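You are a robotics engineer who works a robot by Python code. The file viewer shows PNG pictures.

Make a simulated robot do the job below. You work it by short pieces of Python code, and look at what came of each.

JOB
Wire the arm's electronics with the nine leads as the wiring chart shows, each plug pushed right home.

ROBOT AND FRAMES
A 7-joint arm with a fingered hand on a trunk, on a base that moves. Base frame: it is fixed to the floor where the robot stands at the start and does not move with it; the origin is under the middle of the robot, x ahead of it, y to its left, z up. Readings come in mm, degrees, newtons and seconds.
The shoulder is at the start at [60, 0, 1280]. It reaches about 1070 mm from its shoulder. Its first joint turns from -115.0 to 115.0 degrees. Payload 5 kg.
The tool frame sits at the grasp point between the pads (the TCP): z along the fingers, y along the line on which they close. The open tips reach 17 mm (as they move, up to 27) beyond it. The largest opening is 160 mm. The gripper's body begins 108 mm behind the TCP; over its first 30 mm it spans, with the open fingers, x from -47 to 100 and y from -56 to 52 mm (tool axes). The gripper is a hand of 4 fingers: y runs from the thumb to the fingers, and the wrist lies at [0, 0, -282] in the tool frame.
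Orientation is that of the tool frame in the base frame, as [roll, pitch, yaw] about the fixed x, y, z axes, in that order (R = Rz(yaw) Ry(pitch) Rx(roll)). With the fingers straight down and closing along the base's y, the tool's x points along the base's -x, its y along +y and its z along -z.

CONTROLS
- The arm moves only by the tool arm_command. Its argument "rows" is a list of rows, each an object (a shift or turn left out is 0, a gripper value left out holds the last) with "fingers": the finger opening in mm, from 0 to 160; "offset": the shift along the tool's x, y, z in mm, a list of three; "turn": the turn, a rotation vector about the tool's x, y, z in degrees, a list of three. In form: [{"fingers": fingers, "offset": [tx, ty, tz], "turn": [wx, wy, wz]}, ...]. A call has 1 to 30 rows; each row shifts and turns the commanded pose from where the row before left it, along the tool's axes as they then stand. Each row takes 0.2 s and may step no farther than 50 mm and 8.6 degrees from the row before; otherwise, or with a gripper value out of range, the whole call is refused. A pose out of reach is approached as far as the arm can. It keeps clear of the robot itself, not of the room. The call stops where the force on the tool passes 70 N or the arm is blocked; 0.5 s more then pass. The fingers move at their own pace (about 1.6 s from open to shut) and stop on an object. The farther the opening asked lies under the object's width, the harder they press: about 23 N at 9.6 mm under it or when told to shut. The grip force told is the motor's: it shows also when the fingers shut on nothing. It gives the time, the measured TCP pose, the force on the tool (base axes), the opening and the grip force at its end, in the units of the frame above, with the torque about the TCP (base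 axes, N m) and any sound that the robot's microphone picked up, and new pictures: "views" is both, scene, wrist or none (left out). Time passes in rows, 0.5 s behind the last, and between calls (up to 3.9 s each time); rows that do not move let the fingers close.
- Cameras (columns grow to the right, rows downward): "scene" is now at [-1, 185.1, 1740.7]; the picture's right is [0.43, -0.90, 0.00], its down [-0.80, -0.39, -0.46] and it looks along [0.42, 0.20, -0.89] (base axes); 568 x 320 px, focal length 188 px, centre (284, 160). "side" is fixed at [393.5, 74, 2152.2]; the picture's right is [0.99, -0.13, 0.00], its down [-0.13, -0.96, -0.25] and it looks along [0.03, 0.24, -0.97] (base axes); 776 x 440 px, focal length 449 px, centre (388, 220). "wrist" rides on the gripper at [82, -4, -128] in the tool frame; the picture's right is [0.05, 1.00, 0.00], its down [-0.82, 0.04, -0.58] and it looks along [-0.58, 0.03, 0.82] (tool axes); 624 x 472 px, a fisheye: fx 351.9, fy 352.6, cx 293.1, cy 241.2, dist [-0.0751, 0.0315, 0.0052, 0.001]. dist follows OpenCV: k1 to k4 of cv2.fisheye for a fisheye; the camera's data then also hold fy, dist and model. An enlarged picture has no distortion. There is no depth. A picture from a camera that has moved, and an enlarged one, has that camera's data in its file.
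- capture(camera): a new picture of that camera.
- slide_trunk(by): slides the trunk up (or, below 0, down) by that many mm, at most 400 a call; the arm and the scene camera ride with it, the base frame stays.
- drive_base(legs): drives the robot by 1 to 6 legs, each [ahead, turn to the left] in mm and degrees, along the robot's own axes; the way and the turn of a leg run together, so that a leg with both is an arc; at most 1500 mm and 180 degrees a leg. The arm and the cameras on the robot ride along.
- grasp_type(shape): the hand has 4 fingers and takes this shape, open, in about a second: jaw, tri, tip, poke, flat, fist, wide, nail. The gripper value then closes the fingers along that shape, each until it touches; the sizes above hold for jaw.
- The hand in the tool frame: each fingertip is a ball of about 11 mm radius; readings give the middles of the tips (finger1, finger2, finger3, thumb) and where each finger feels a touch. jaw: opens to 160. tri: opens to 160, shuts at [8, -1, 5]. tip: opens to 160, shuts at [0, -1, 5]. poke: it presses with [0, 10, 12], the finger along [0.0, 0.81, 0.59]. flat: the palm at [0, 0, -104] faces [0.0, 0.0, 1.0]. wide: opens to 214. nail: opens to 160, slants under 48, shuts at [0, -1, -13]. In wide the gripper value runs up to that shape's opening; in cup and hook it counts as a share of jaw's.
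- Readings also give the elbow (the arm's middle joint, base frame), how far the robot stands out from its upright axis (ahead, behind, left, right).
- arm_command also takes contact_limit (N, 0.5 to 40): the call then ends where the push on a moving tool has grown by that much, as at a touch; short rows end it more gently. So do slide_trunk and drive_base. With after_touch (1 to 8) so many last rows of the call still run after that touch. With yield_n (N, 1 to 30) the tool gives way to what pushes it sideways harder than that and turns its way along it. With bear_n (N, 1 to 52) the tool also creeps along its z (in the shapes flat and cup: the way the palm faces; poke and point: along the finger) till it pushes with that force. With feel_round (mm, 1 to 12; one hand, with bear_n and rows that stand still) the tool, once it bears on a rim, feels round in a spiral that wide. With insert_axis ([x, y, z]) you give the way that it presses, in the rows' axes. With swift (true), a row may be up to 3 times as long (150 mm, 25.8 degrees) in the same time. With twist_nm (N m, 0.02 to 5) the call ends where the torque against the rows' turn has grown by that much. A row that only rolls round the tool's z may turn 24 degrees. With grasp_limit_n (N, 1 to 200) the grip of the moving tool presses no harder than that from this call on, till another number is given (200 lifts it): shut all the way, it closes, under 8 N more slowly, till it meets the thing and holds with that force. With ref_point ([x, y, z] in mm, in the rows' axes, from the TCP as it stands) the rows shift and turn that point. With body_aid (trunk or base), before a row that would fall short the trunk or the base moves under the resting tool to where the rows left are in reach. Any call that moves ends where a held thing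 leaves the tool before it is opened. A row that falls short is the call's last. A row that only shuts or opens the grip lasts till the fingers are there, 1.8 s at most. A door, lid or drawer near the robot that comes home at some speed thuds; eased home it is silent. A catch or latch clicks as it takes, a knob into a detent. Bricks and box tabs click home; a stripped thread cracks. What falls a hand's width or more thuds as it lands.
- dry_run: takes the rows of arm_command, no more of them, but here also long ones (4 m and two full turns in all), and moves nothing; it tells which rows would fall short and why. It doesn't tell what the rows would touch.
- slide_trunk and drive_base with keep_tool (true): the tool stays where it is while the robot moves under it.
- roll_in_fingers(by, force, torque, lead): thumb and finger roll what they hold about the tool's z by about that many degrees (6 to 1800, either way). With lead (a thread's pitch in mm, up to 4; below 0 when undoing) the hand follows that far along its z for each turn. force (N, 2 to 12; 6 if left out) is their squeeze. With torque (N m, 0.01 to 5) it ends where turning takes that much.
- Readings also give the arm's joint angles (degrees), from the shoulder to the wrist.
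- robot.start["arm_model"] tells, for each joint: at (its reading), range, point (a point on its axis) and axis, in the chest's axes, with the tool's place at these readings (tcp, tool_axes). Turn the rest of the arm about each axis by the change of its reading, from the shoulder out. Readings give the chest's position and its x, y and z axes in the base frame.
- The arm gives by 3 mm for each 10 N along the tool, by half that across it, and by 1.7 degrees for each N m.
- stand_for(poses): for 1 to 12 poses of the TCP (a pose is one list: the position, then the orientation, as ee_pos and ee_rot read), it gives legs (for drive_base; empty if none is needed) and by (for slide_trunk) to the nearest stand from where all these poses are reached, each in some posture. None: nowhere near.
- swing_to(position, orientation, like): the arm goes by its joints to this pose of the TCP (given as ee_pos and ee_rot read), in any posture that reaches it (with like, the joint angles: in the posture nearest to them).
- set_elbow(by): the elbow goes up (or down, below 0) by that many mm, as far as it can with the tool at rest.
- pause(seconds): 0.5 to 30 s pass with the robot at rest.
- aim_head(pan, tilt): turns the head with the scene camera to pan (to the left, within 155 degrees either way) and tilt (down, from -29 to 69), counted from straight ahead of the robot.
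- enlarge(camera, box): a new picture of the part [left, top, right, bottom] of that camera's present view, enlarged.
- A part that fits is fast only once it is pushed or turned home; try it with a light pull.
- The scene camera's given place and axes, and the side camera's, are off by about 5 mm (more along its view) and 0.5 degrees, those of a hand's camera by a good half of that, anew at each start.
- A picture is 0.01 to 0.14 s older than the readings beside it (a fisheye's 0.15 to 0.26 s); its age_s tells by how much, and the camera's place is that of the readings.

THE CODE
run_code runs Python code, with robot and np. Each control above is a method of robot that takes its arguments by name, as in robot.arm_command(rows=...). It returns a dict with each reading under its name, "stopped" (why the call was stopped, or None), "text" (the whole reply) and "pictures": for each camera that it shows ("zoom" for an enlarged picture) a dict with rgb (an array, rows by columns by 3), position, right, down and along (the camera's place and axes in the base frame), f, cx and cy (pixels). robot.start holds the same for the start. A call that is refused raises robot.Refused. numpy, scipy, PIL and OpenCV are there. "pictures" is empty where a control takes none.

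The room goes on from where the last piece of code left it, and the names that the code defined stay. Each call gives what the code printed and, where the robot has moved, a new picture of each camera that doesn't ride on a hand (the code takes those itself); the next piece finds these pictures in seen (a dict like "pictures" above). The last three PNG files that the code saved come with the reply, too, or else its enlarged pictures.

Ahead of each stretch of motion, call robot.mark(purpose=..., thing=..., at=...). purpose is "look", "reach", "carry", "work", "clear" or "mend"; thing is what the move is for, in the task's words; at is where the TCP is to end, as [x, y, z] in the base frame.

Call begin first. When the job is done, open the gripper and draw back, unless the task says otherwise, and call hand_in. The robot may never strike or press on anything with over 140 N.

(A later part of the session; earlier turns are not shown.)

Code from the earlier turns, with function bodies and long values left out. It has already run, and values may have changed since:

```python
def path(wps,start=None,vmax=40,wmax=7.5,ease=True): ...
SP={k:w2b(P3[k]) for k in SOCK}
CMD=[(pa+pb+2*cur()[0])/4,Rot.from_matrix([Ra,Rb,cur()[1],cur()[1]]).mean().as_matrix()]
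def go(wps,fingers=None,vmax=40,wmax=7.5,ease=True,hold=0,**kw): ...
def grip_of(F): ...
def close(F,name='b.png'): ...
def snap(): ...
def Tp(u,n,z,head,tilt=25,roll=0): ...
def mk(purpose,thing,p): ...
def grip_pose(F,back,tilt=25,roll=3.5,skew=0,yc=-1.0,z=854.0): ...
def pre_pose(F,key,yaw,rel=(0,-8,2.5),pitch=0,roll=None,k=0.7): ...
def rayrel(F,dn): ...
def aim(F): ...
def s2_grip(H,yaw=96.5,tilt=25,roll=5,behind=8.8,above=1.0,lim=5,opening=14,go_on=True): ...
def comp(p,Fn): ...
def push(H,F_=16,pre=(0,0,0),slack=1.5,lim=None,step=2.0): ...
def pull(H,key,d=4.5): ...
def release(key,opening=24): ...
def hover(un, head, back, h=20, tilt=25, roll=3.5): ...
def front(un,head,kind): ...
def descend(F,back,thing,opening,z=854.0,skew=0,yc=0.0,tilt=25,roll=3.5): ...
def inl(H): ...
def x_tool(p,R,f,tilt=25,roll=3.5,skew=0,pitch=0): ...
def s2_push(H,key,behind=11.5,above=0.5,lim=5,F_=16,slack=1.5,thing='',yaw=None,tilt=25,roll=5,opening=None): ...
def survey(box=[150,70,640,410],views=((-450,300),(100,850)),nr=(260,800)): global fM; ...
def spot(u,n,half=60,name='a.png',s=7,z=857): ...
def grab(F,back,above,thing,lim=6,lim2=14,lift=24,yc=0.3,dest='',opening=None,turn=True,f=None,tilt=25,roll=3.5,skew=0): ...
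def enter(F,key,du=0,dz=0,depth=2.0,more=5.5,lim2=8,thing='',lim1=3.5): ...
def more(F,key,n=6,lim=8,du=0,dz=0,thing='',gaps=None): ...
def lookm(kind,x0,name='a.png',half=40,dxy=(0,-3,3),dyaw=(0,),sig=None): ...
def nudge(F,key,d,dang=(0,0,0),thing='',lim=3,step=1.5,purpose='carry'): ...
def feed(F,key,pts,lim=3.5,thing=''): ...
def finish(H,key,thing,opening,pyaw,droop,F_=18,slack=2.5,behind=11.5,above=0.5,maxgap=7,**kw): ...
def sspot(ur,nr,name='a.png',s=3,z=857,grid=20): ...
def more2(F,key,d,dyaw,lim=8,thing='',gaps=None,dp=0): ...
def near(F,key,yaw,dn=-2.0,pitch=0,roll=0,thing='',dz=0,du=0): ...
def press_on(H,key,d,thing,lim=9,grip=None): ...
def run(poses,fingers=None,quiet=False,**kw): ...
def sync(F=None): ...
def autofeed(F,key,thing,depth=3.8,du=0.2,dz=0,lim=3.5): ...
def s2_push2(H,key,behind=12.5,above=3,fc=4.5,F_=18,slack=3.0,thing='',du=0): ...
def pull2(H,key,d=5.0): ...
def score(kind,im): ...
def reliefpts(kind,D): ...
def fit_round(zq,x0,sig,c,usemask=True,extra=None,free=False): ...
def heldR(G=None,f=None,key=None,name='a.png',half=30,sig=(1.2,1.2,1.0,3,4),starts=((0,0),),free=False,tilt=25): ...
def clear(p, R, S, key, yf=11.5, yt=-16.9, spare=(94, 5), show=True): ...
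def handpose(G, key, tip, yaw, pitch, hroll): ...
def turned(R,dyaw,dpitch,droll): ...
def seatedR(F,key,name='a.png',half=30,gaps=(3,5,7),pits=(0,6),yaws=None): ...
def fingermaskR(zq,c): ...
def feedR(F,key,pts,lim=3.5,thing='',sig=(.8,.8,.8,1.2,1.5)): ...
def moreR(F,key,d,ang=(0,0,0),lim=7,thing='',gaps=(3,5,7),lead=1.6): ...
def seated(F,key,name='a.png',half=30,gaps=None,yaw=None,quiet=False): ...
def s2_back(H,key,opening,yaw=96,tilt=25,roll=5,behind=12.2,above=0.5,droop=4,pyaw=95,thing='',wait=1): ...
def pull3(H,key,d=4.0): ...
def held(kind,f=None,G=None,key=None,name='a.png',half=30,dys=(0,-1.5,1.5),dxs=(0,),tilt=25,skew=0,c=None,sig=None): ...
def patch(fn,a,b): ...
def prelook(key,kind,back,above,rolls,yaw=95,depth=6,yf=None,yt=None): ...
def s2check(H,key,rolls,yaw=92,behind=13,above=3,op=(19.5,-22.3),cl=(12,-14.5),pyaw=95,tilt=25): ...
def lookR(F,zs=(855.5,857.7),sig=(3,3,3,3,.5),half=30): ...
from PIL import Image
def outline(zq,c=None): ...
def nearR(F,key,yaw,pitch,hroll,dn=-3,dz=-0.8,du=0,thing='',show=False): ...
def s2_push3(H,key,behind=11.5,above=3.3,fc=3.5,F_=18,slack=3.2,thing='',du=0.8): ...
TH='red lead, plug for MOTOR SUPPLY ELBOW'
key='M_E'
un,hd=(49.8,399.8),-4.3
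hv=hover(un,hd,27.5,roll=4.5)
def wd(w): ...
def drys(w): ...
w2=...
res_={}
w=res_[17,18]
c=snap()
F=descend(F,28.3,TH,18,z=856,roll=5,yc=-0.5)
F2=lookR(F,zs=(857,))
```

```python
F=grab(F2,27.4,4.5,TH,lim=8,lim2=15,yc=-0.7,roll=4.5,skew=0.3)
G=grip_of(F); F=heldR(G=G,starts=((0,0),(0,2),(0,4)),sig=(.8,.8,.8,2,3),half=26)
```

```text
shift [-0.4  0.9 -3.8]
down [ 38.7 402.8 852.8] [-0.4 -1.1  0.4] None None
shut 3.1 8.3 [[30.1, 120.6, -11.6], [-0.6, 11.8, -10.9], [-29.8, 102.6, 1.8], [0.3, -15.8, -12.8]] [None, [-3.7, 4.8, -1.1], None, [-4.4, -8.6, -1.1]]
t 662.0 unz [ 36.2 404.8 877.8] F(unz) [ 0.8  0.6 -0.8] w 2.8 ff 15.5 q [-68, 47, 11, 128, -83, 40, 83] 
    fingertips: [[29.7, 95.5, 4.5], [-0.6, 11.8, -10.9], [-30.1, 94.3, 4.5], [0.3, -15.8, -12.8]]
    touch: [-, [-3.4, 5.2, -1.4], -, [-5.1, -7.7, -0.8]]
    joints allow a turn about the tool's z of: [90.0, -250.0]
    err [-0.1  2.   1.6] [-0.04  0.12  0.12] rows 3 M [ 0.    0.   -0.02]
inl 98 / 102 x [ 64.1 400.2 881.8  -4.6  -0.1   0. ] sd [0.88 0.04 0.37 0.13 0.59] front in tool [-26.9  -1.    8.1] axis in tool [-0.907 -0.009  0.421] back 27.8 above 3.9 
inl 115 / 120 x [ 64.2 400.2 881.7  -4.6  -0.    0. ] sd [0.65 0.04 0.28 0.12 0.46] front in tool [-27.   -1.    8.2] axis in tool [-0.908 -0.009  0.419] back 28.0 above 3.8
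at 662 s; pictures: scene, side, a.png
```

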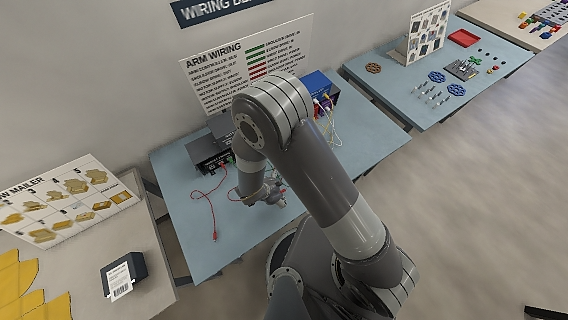

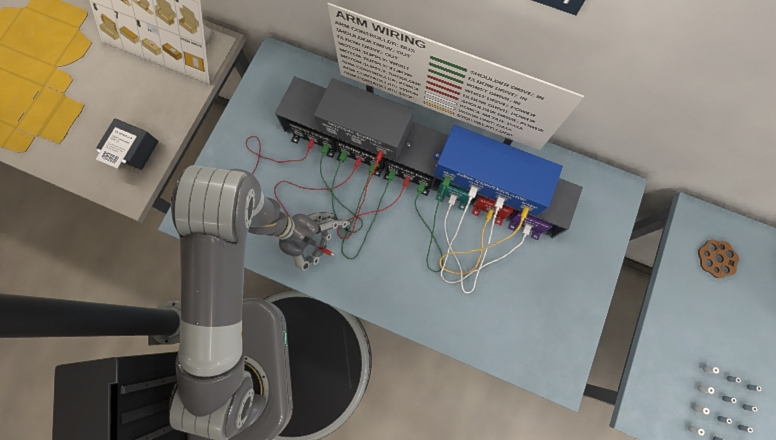

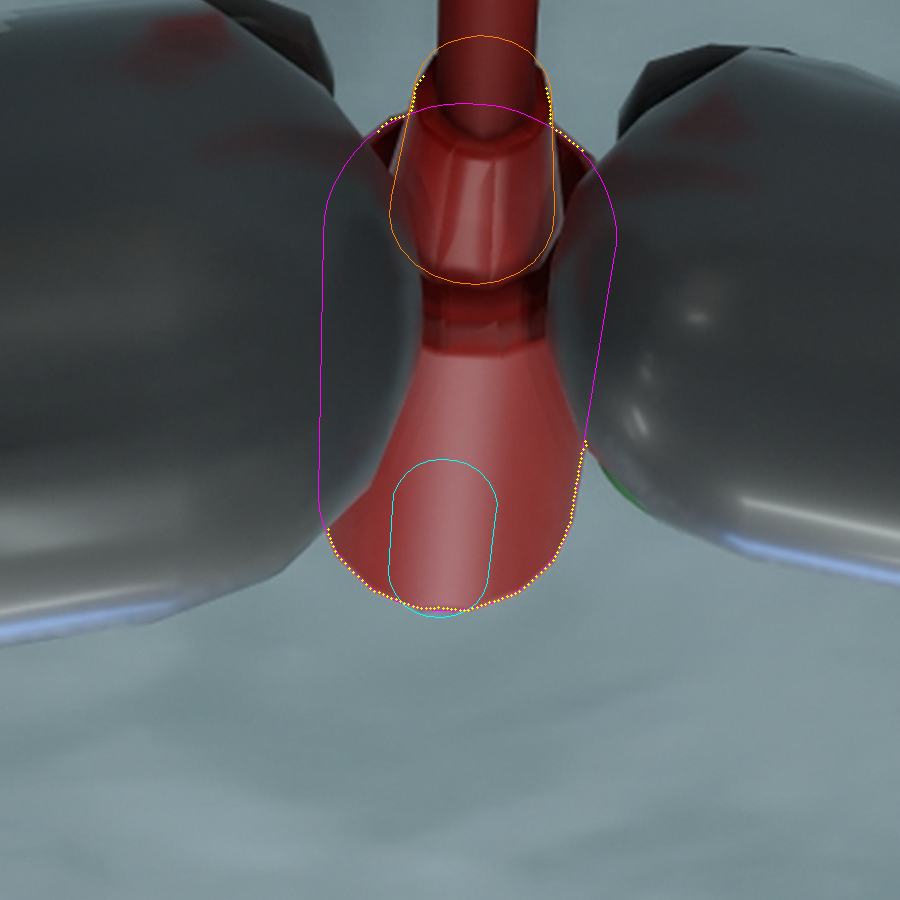

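```python
G=grip_of(F)
t,Rt,_=handpose(G,key,[1.5,-11,5.5],95,-0.3,1)
clear(t,Rt,SP[key],key)
w=[Tp(30,410,908,2,roll=4.5),Tp(8,475,972,48,tilt=19,roll=4),Tp(12,560,1012,84,tilt=22,roll=2),Tp(22,612,1020,94,roll=1),(t,Rt)]
ps=path(w,tuple(CMD),30,7,True); a=drys(ps); print(len(ps),a)
if 'every row' in a:
    mk('carry',TH,t); r=go(w,vmax=30,wmax=7,hold=3,fingers=0)
    F=held('R',G=G,key=key,dys=(0,1)); close(F); clear(*F['tcp'],F['S'],key)
```

```text
{'thumb': 25.4, 'finger': 69.4, 'spare': 107.9, 'th_cable': 20.2, 'fi_cable': 69.5, 'face': 17.2, 'table': 136.6}
18 every row is in reach
t 666.3 unz [  23.9  650.9 1013.9] F(unz) [0.3 0.2 0.2] w 2.8 ff 15.4 q [-33, 40, 34, 111, -68, 21, -46] 
    mean force: [0.02, -0.01, 0.4]
    fingertips: [[29.8, 94.6, 4.9], [-0.6, 11.8, -10.9], [-30.1, 94.3, 4.5], [0.3, -15.8, -12.8]]
    touch: [-, [-3.0, 4.6, -0.9], -, [-5.2, -8.0, -1.3]]
    joints allow a turn about the tool's z of: [340.0, -130.0]
    err [-0.5  0.6  0.7] [-0.11  0.17 -0.07] rows 21 M [ 0.02  0.01 -0.01]
inl 84 / 88 x [  23.1  679.3 1017.7   95.3    0.5    0. ] sd [0.1  0.58 0.26 0.12 0.52] front in tool [-27.   -0.9   7.8] axis in tool [-0.914 -0.006  0.405] back 27.8 above 3.8 
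socket M_E [  20.44  696.69 1011.51    6.4     6.4 ] d [-0.12 -1.44  0.23] n 42 med 0.14
tip-socket [ 1.83 -8.41  6.27] axis at mouth [1.05 6.34] body gap 17.38 ang [95.3  0.5  0. ]
finger3 gap to face 14.2
sight error u,z [0.71 1.77] tip n -8.4
{'thumb': 23.3, 'finger': 68.1, 'spare': 107.4, 'th_cable': 19.9, 'fi_cable': 69.0, 'face': 14.5, 'table': 137.3}
at 666 s; pictures: scene, side, a.png, b.png
```

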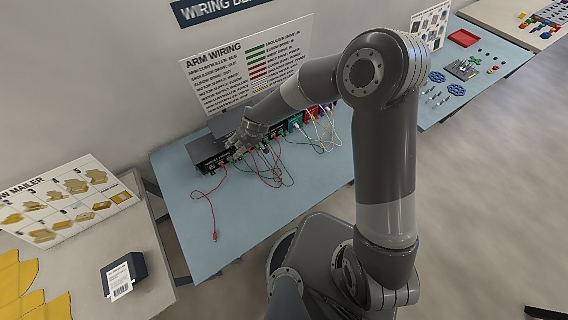

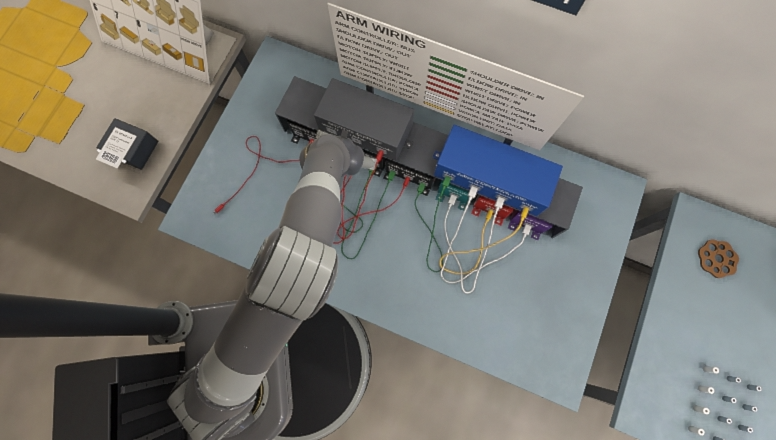

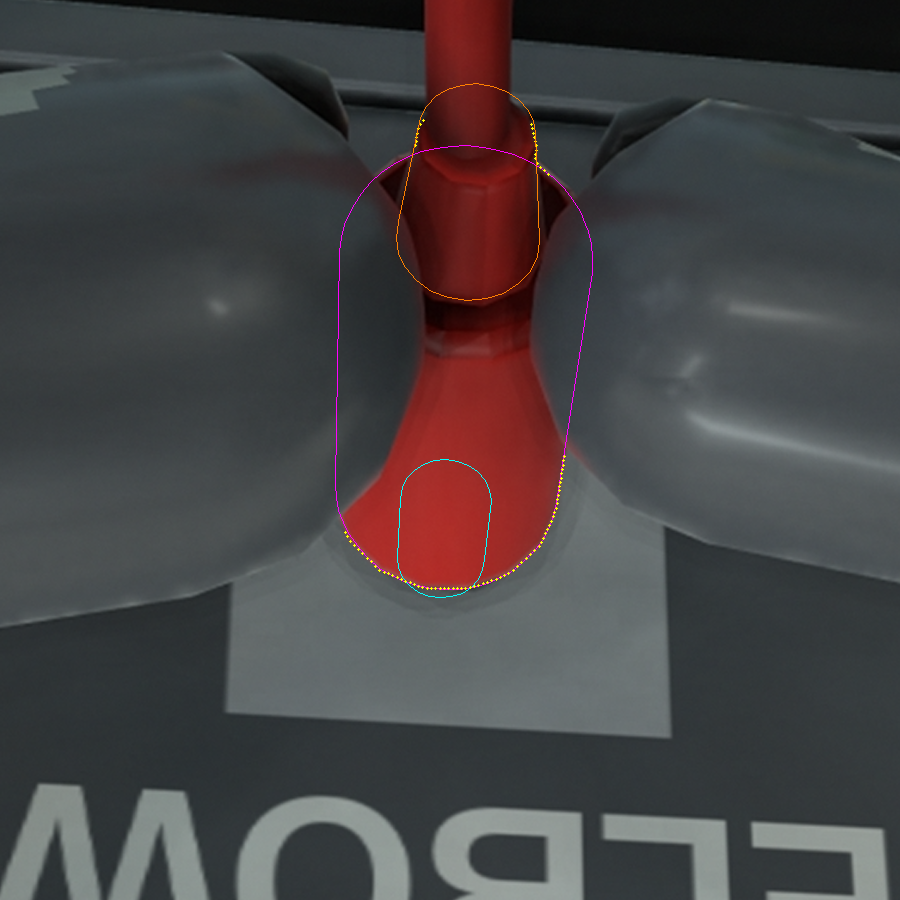

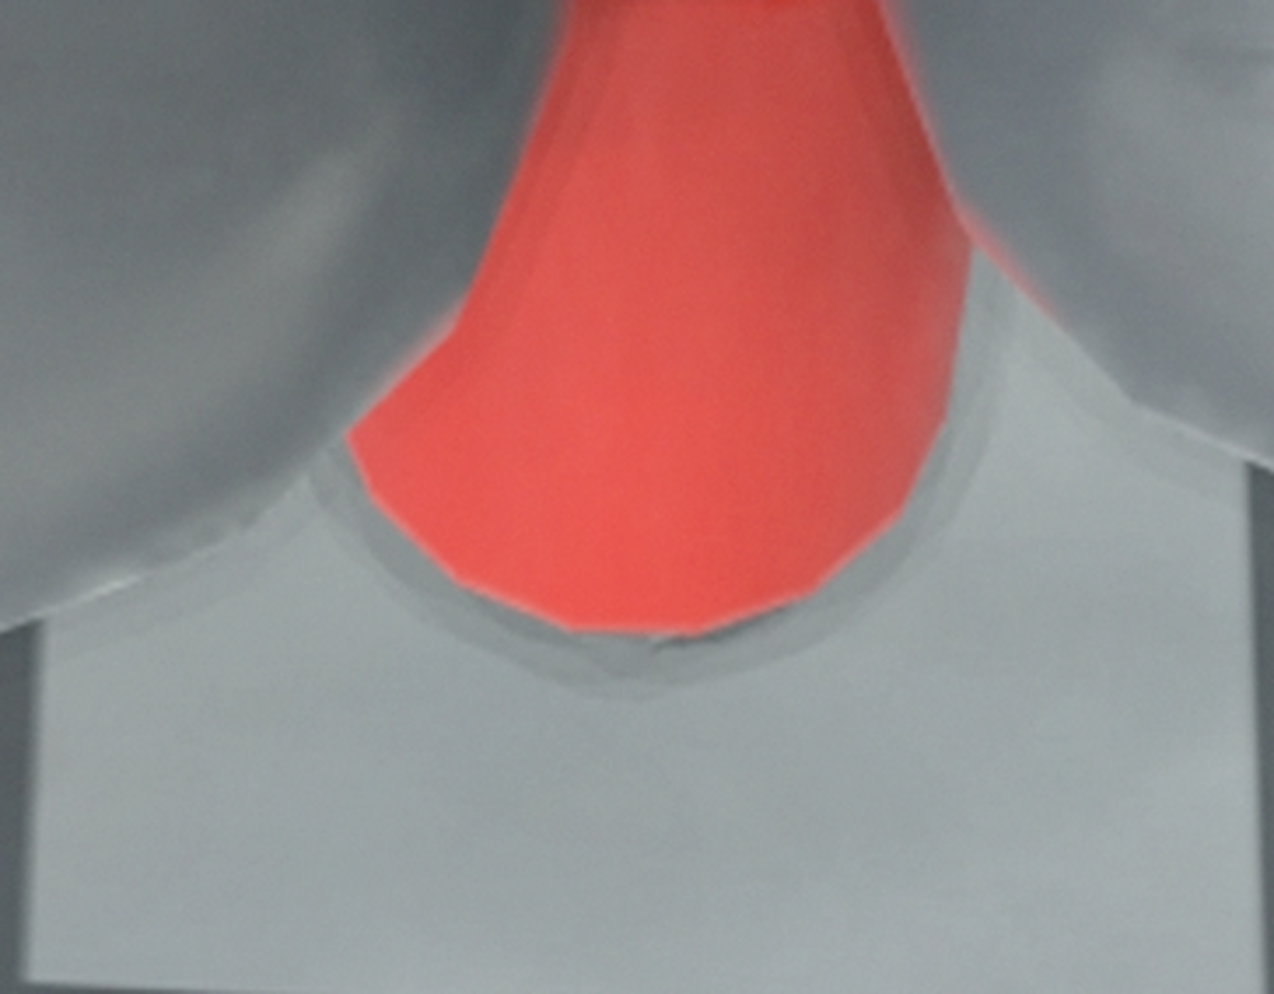

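```python
F=nearR(F,key,95.2,0.3,1,dn=-3.4,dz=-1.2,du=0.1,thing=TH)
```

```text
t 667.5 unz [  23.9  655.3 1008.8] F(unz) [0.  0.7 0.6] w 2.8 ff 15.3 q [-34, 41, 33, 110, -69, 22, -46] 
    mean force: [0.05, -0.54, -0.62]
    fingertips: [[29.8, 94.6, 4.9], [-0.6, 11.8, -10.9], [-30.1, 94.3, 4.5], [0.3, -15.8, -12.8]]
    touch: [-, [-4.7, 5.3, -2.0], -, [-5.0, -8.8, -0.9]]
    joints allow a turn about the tool's z of: [340.0, -130.0]
    err [0.8 0.1 1. ] [-0.23 -0.09  0.  ] rows 5 M [-0.02 -0.01  0.02]
inl 87 / 88 x [  23.3  684.8 1013.8   95.1    0.3    0. ] sd [0.07 0.42 0.19 0.1  0.42] front in tool [-27.   -0.9   7.7] axis in tool [-0.915 -0.005  0.404] back 27.8 above 3.9 
socket M_E [  21.58  697.1  1012.43    6.4     6.4 ] d [ 1.02 -1.04  1.15] n 54 med 0.13
tip-socket [ 0.91 -3.31  1.45] axis at mouth [0.62 1.47] body gap 12.28 ang [95.1  0.3  0. ]
finger3 gap to face 8.6
sight error u,z [ 0.49 -0.44] tip n -3.3
{'thumb': 19.2, 'finger': 67.2, 'spare': 100.2, 'th_cable': 17.7, 'fi_cable': 69.5, 'face': 9.0, 'table': 132.0}
at 668 s; pictures: scene, side, a.png, b.png
```

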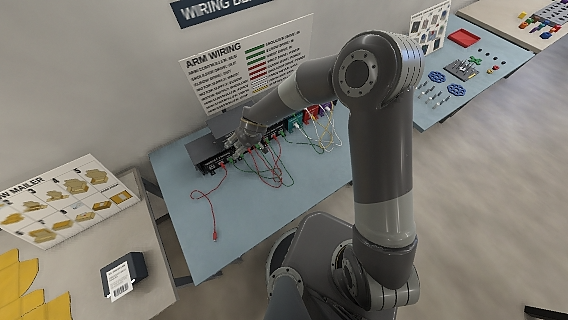

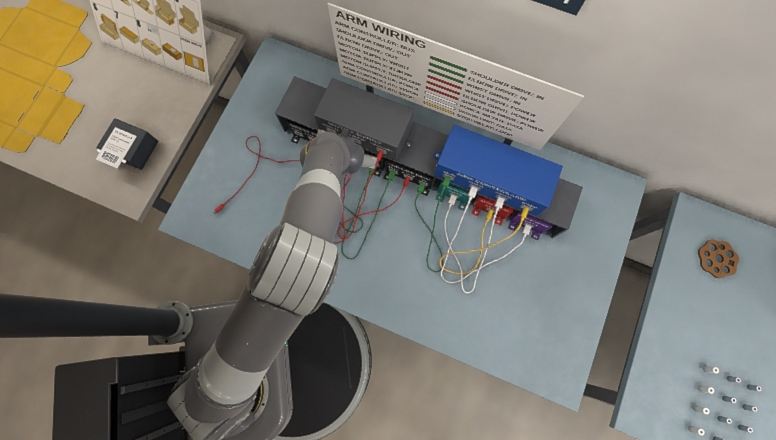

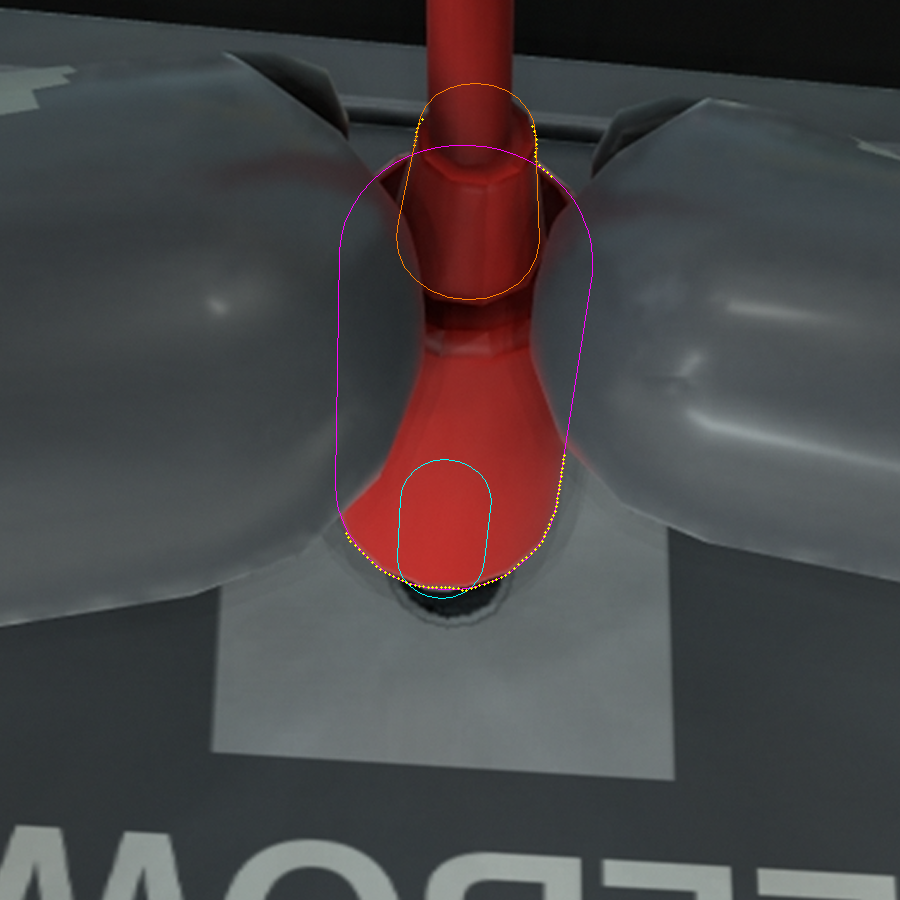

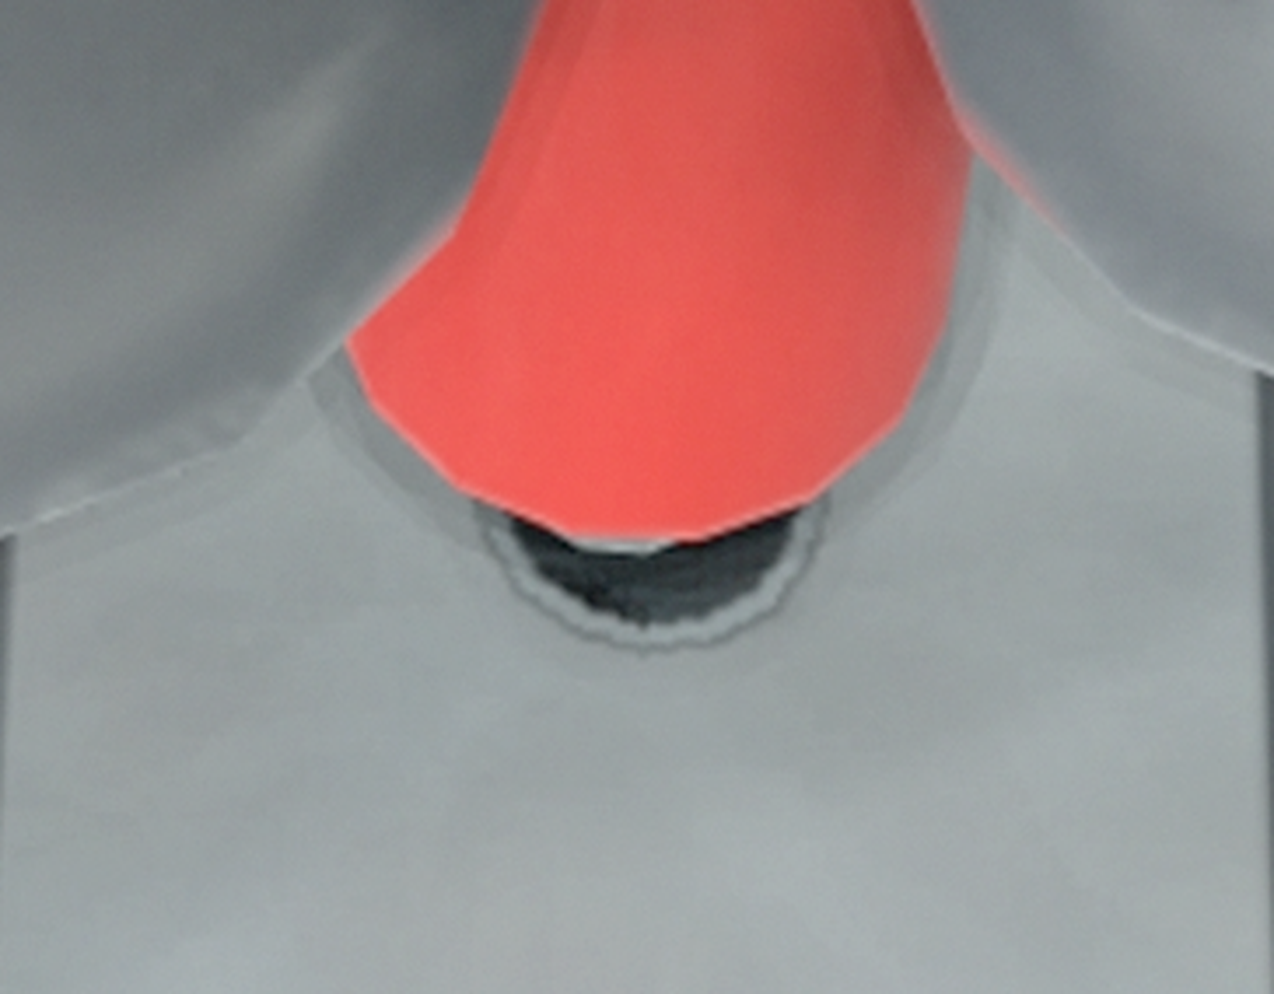

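```python
F=feedR(F,key,[(-0.5,0.6,-1.1),(-0.8,1.7,-1.5),(-0.8,2.9,-1.6),(-0.9,4.1,-1.6),(-1.0,5.3,-1.6),(-1.1,6.4,-1.6)],lim=4,thing=TH,sig=(.6,.6,.6,1.2,1.5))
```

```text
t 669.1 unz [  24.2  661.2 1008.6] F(unz) [-0.3  0.2 -0.6] w 2.8 ff 15.1 q [-34, 42, 34, 109, -68, 22, -47] 
    fingertips: [[29.8, 94.6, 4.9], [-0.6, 11.8, -10.9], [-30.1, 94.3, 4.5], [0.3, -15.8, -12.8]]
    touch: [-, [-4.7, 4.1, -1.5], -, [-3.5, -8.1, -1.1]]
    joints allow a turn about the tool's z of: [340.0, -130.0]
    err [ 2.1 -0.5  2.4] [-0.23 -0.09  0.  ] rows 7 M [-0.   -0.01  0.  ]
inl 73 / 76 x [  20.6  689.1 1011.    95.7   -1.5    0. ] sd [0.09 0.52 0.24 0.14 0.47] front in tool [-26.5  -0.8   8.3] axis in tool [-0.903  0.002  0.431] back 27.5 above 3.9 
socket M_E [  19.87  696.73 1011.      6.4     6.4 ] d [-0.68 -1.4  -0.28] n 43 med 0.2
tip-socket [-0.21  1.34 -0.2 ] axis at mouth [-0.08 -0.17] body gap 7.62 ang [95.7 -1.5  0. ]
finger3 gap to face 4.1
sight error u,z [-0.06  0.24] tip n 1.3
{'thumb': 16.9, 'finger': 67.1, 'spare': 97.9, 'th_cable': 17.9, 'fi_cable': 70.3, 'face': 4.4, 'table': 131.5}
at 669 s; pictures: scene, side, a.png, b.png
```

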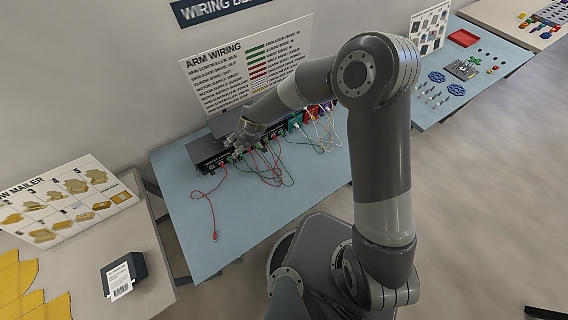

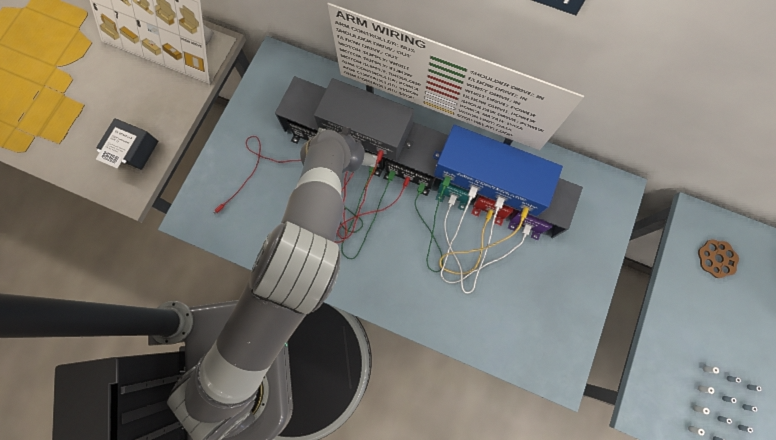

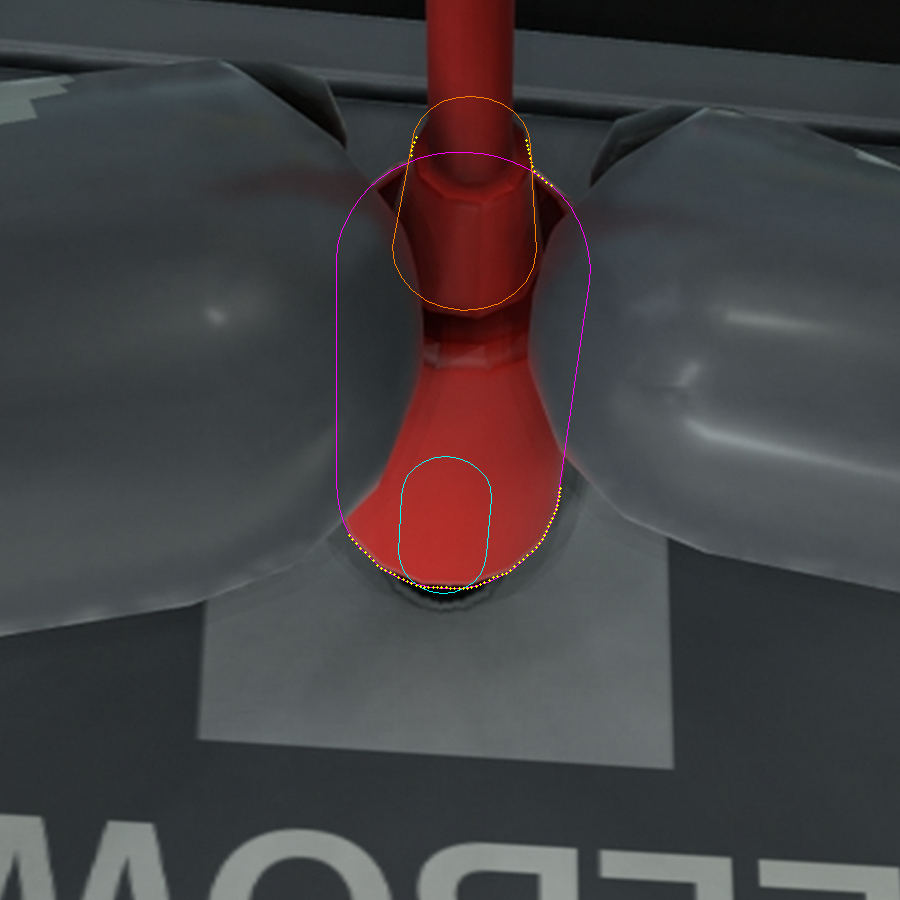

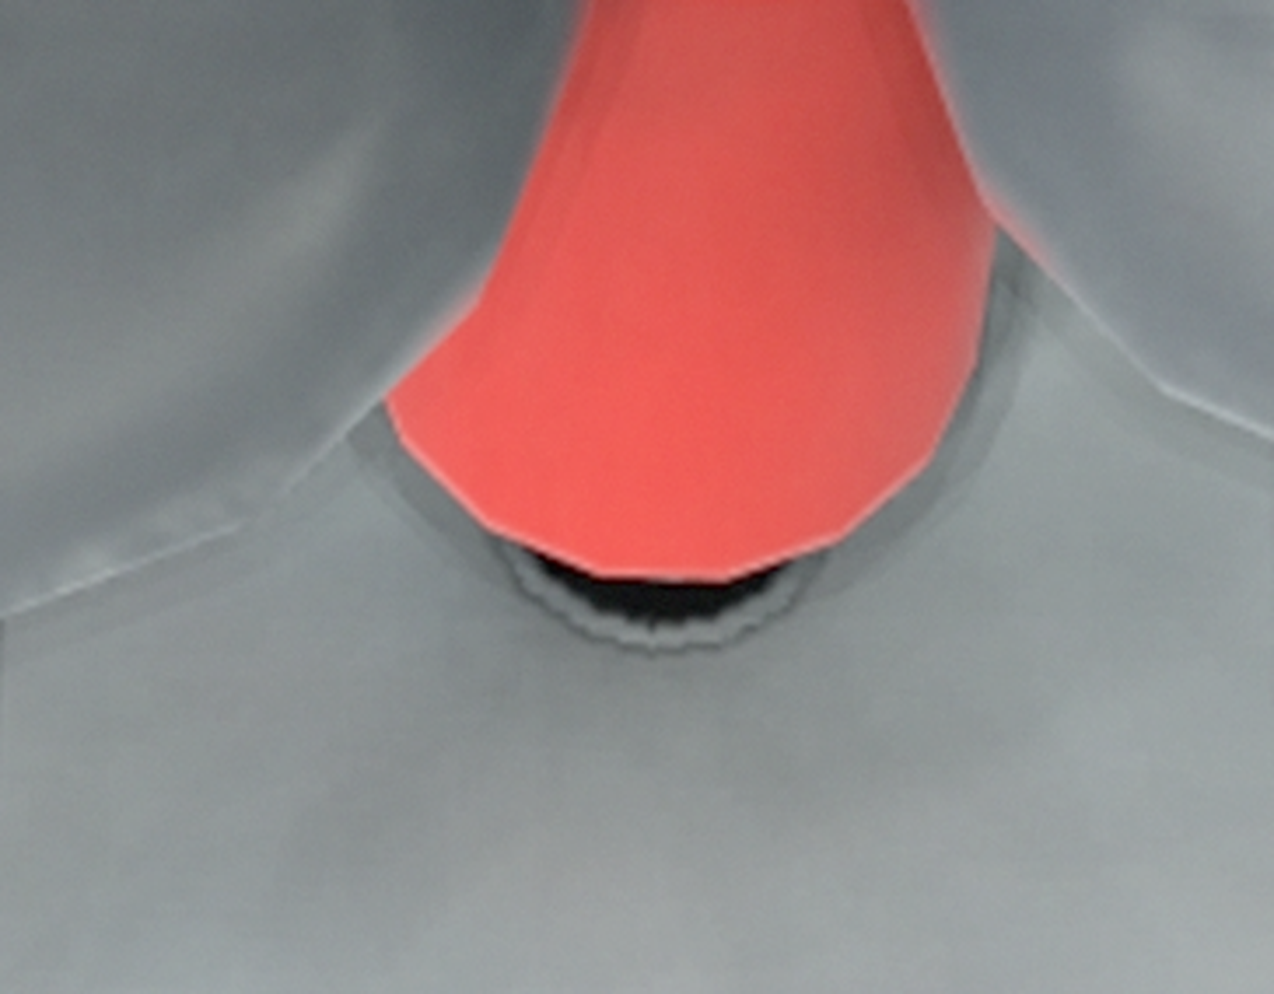

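```python
import inspect
print(TH,key)
H=moreR(F,key,(-2.3,8,-1.2),(0.5,0,0),lim=10.5,thing=TH)
```

```text
red lead, plug for MOTOR SUPPLY ELBOW M_E
t 671.1 unz [  21.2  668.5 1007. ] F(unz) [ 1.1 -7.1  0.2] w 2.8 ff 14.8 q [-34, 43, 34, 108, -68, 23, -48] 
    fingertips: [[29.8, 94.6, 4.9], [-0.6, 11.8, -10.9], [-30.1, 94.3, 4.5], [0.3, -15.8, -12.8]]
    touch: [-, [-1.9, 5.6, -1.5], -, [-4.4, -7.7, -1.9]]
    joints allow a turn about the tool's z of: [340.0, -120.0]
    err [ 1.4 -1.2  2. ] [-0.23 -0.09 -0.1 ] rows 8 M [-0.01 -0.02 -0.04]
inl 93 / 93 sd [0.07 0.37 0.15 0.11 0.47] front in tool [-24.   -1.2   4.9] rear in tool [ 2.2 -0.6 -5.1]
tip-socket [-0.15  4.28  0.21] axis at mouth [ 0.19 -0.02] body gap 4.68 ang [94.5  3.   0. ]
finger3 gap to face -2.1
{'thumb': 13.7, 'finger': 66.9, 'spare': 93.5, 'th_cable': 16.8, 'fi_cable': 70.9, 'face': -1.7, 'table': 129.2}
at 671 s; pictures: scene, side, a.png, b.png
```

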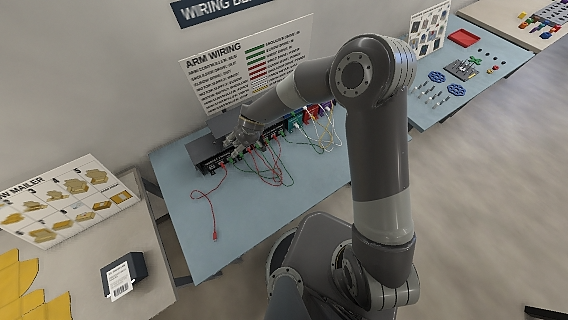

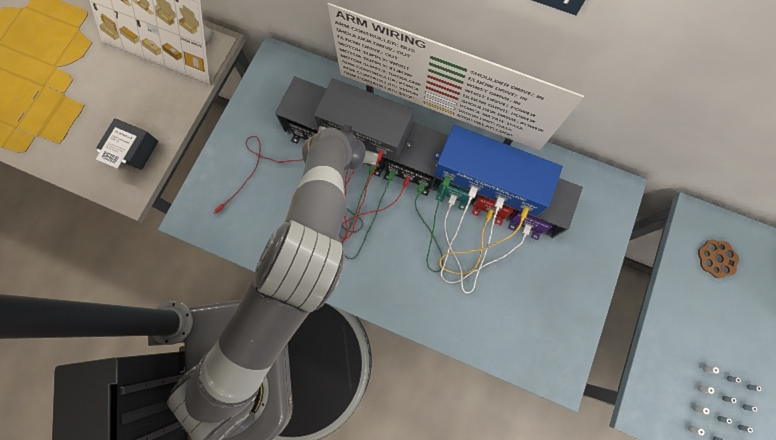

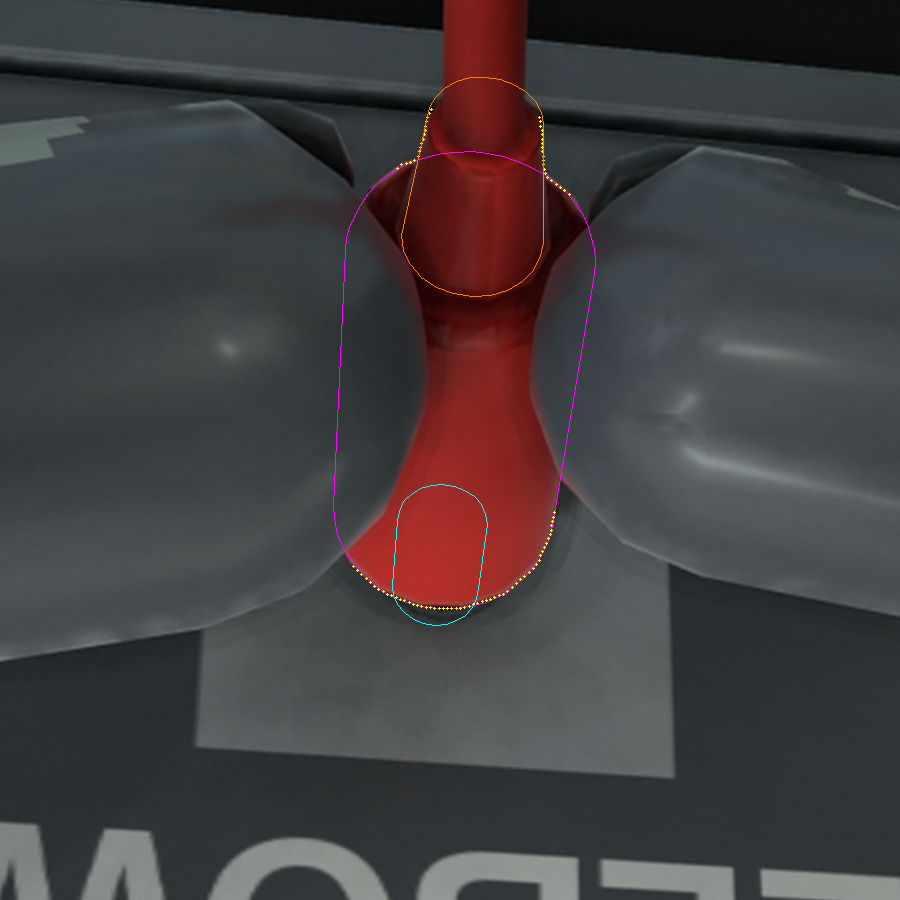

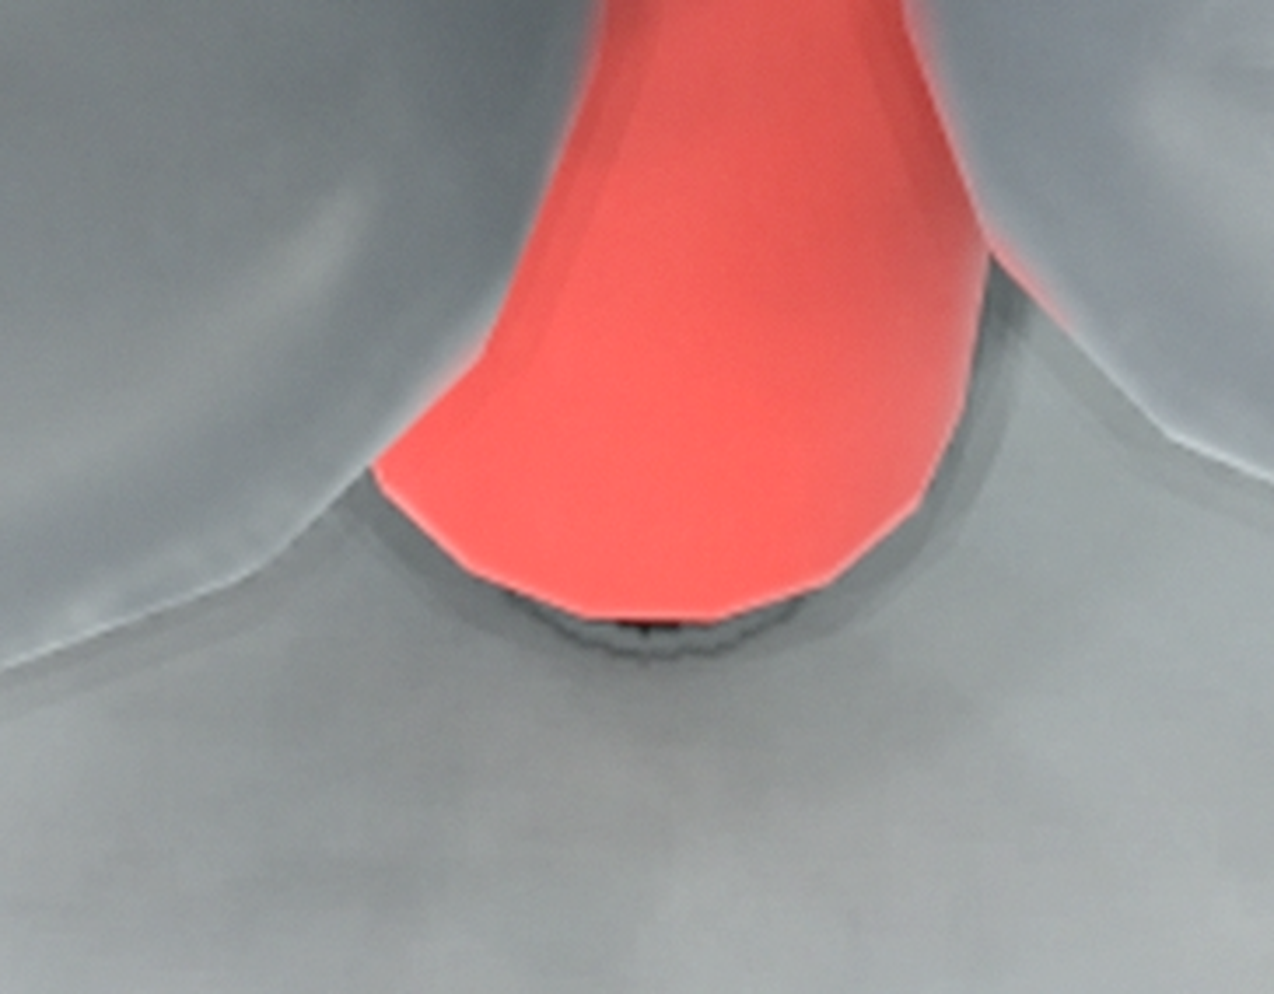

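```python
H=moreR(H,key,(-1.2,2.4,-0.3),(0,0,0),lim=4,thing=TH)
```

```text
t 672.6 unz [  20.9  668.5 1006.7] F(unz) [ 1.3 -2.5  0.5] w 2.8 ff 14.5 q [-34, 43, 34, 108, -68, 23, -48] STOP:stopped in row 4: the force on the tool changed by as much as was asked; the commanded pose now lies on the row's line, as far along as the tool got
    fingertips: [[29.8, 94.6, 4.9], [-0.6, 11.8, -10.9], [-30.1, 94.3, 4.5], [0.3, -15.8, -12.8]]
    touch: [-, [-1.1, 4.9, -1.4], -, [-3.8, -8.2, -1.8]]
    joints allow a turn about the tool's z of: [340.0, -120.0]
    stopped in row 4: the force on the tool changed by as much as was asked; the commanded pose now lies on the row's line, as far along as the tool got
    err [ 2.3 -3.5  2. ] [-0.33 -0.01 -0.26] rows 4 M [ 0.01  0.02 -0.03]
inl 93 / 94 sd [0.06 0.37 0.15 0.11 0.47] front in tool [-23.9  -1.4   4.9] rear in tool [ 2.3 -0.7 -4.9]
tip-socket [-0.15  4.31  0.23] axis at mouth [ 0.16 -0.02] body gap 4.65 ang [94.2  3.4  0. ]
finger3 gap to face -2.3
{'thumb': 13.8, 'finger': 67.2, 'spare': 93.4, 'th_cable': 16.9, 'fi_cable': 71.2, 'face': -1.9, 'table': 129.2}
at 673 s; pictures: scene, side, a.png, b.png
```

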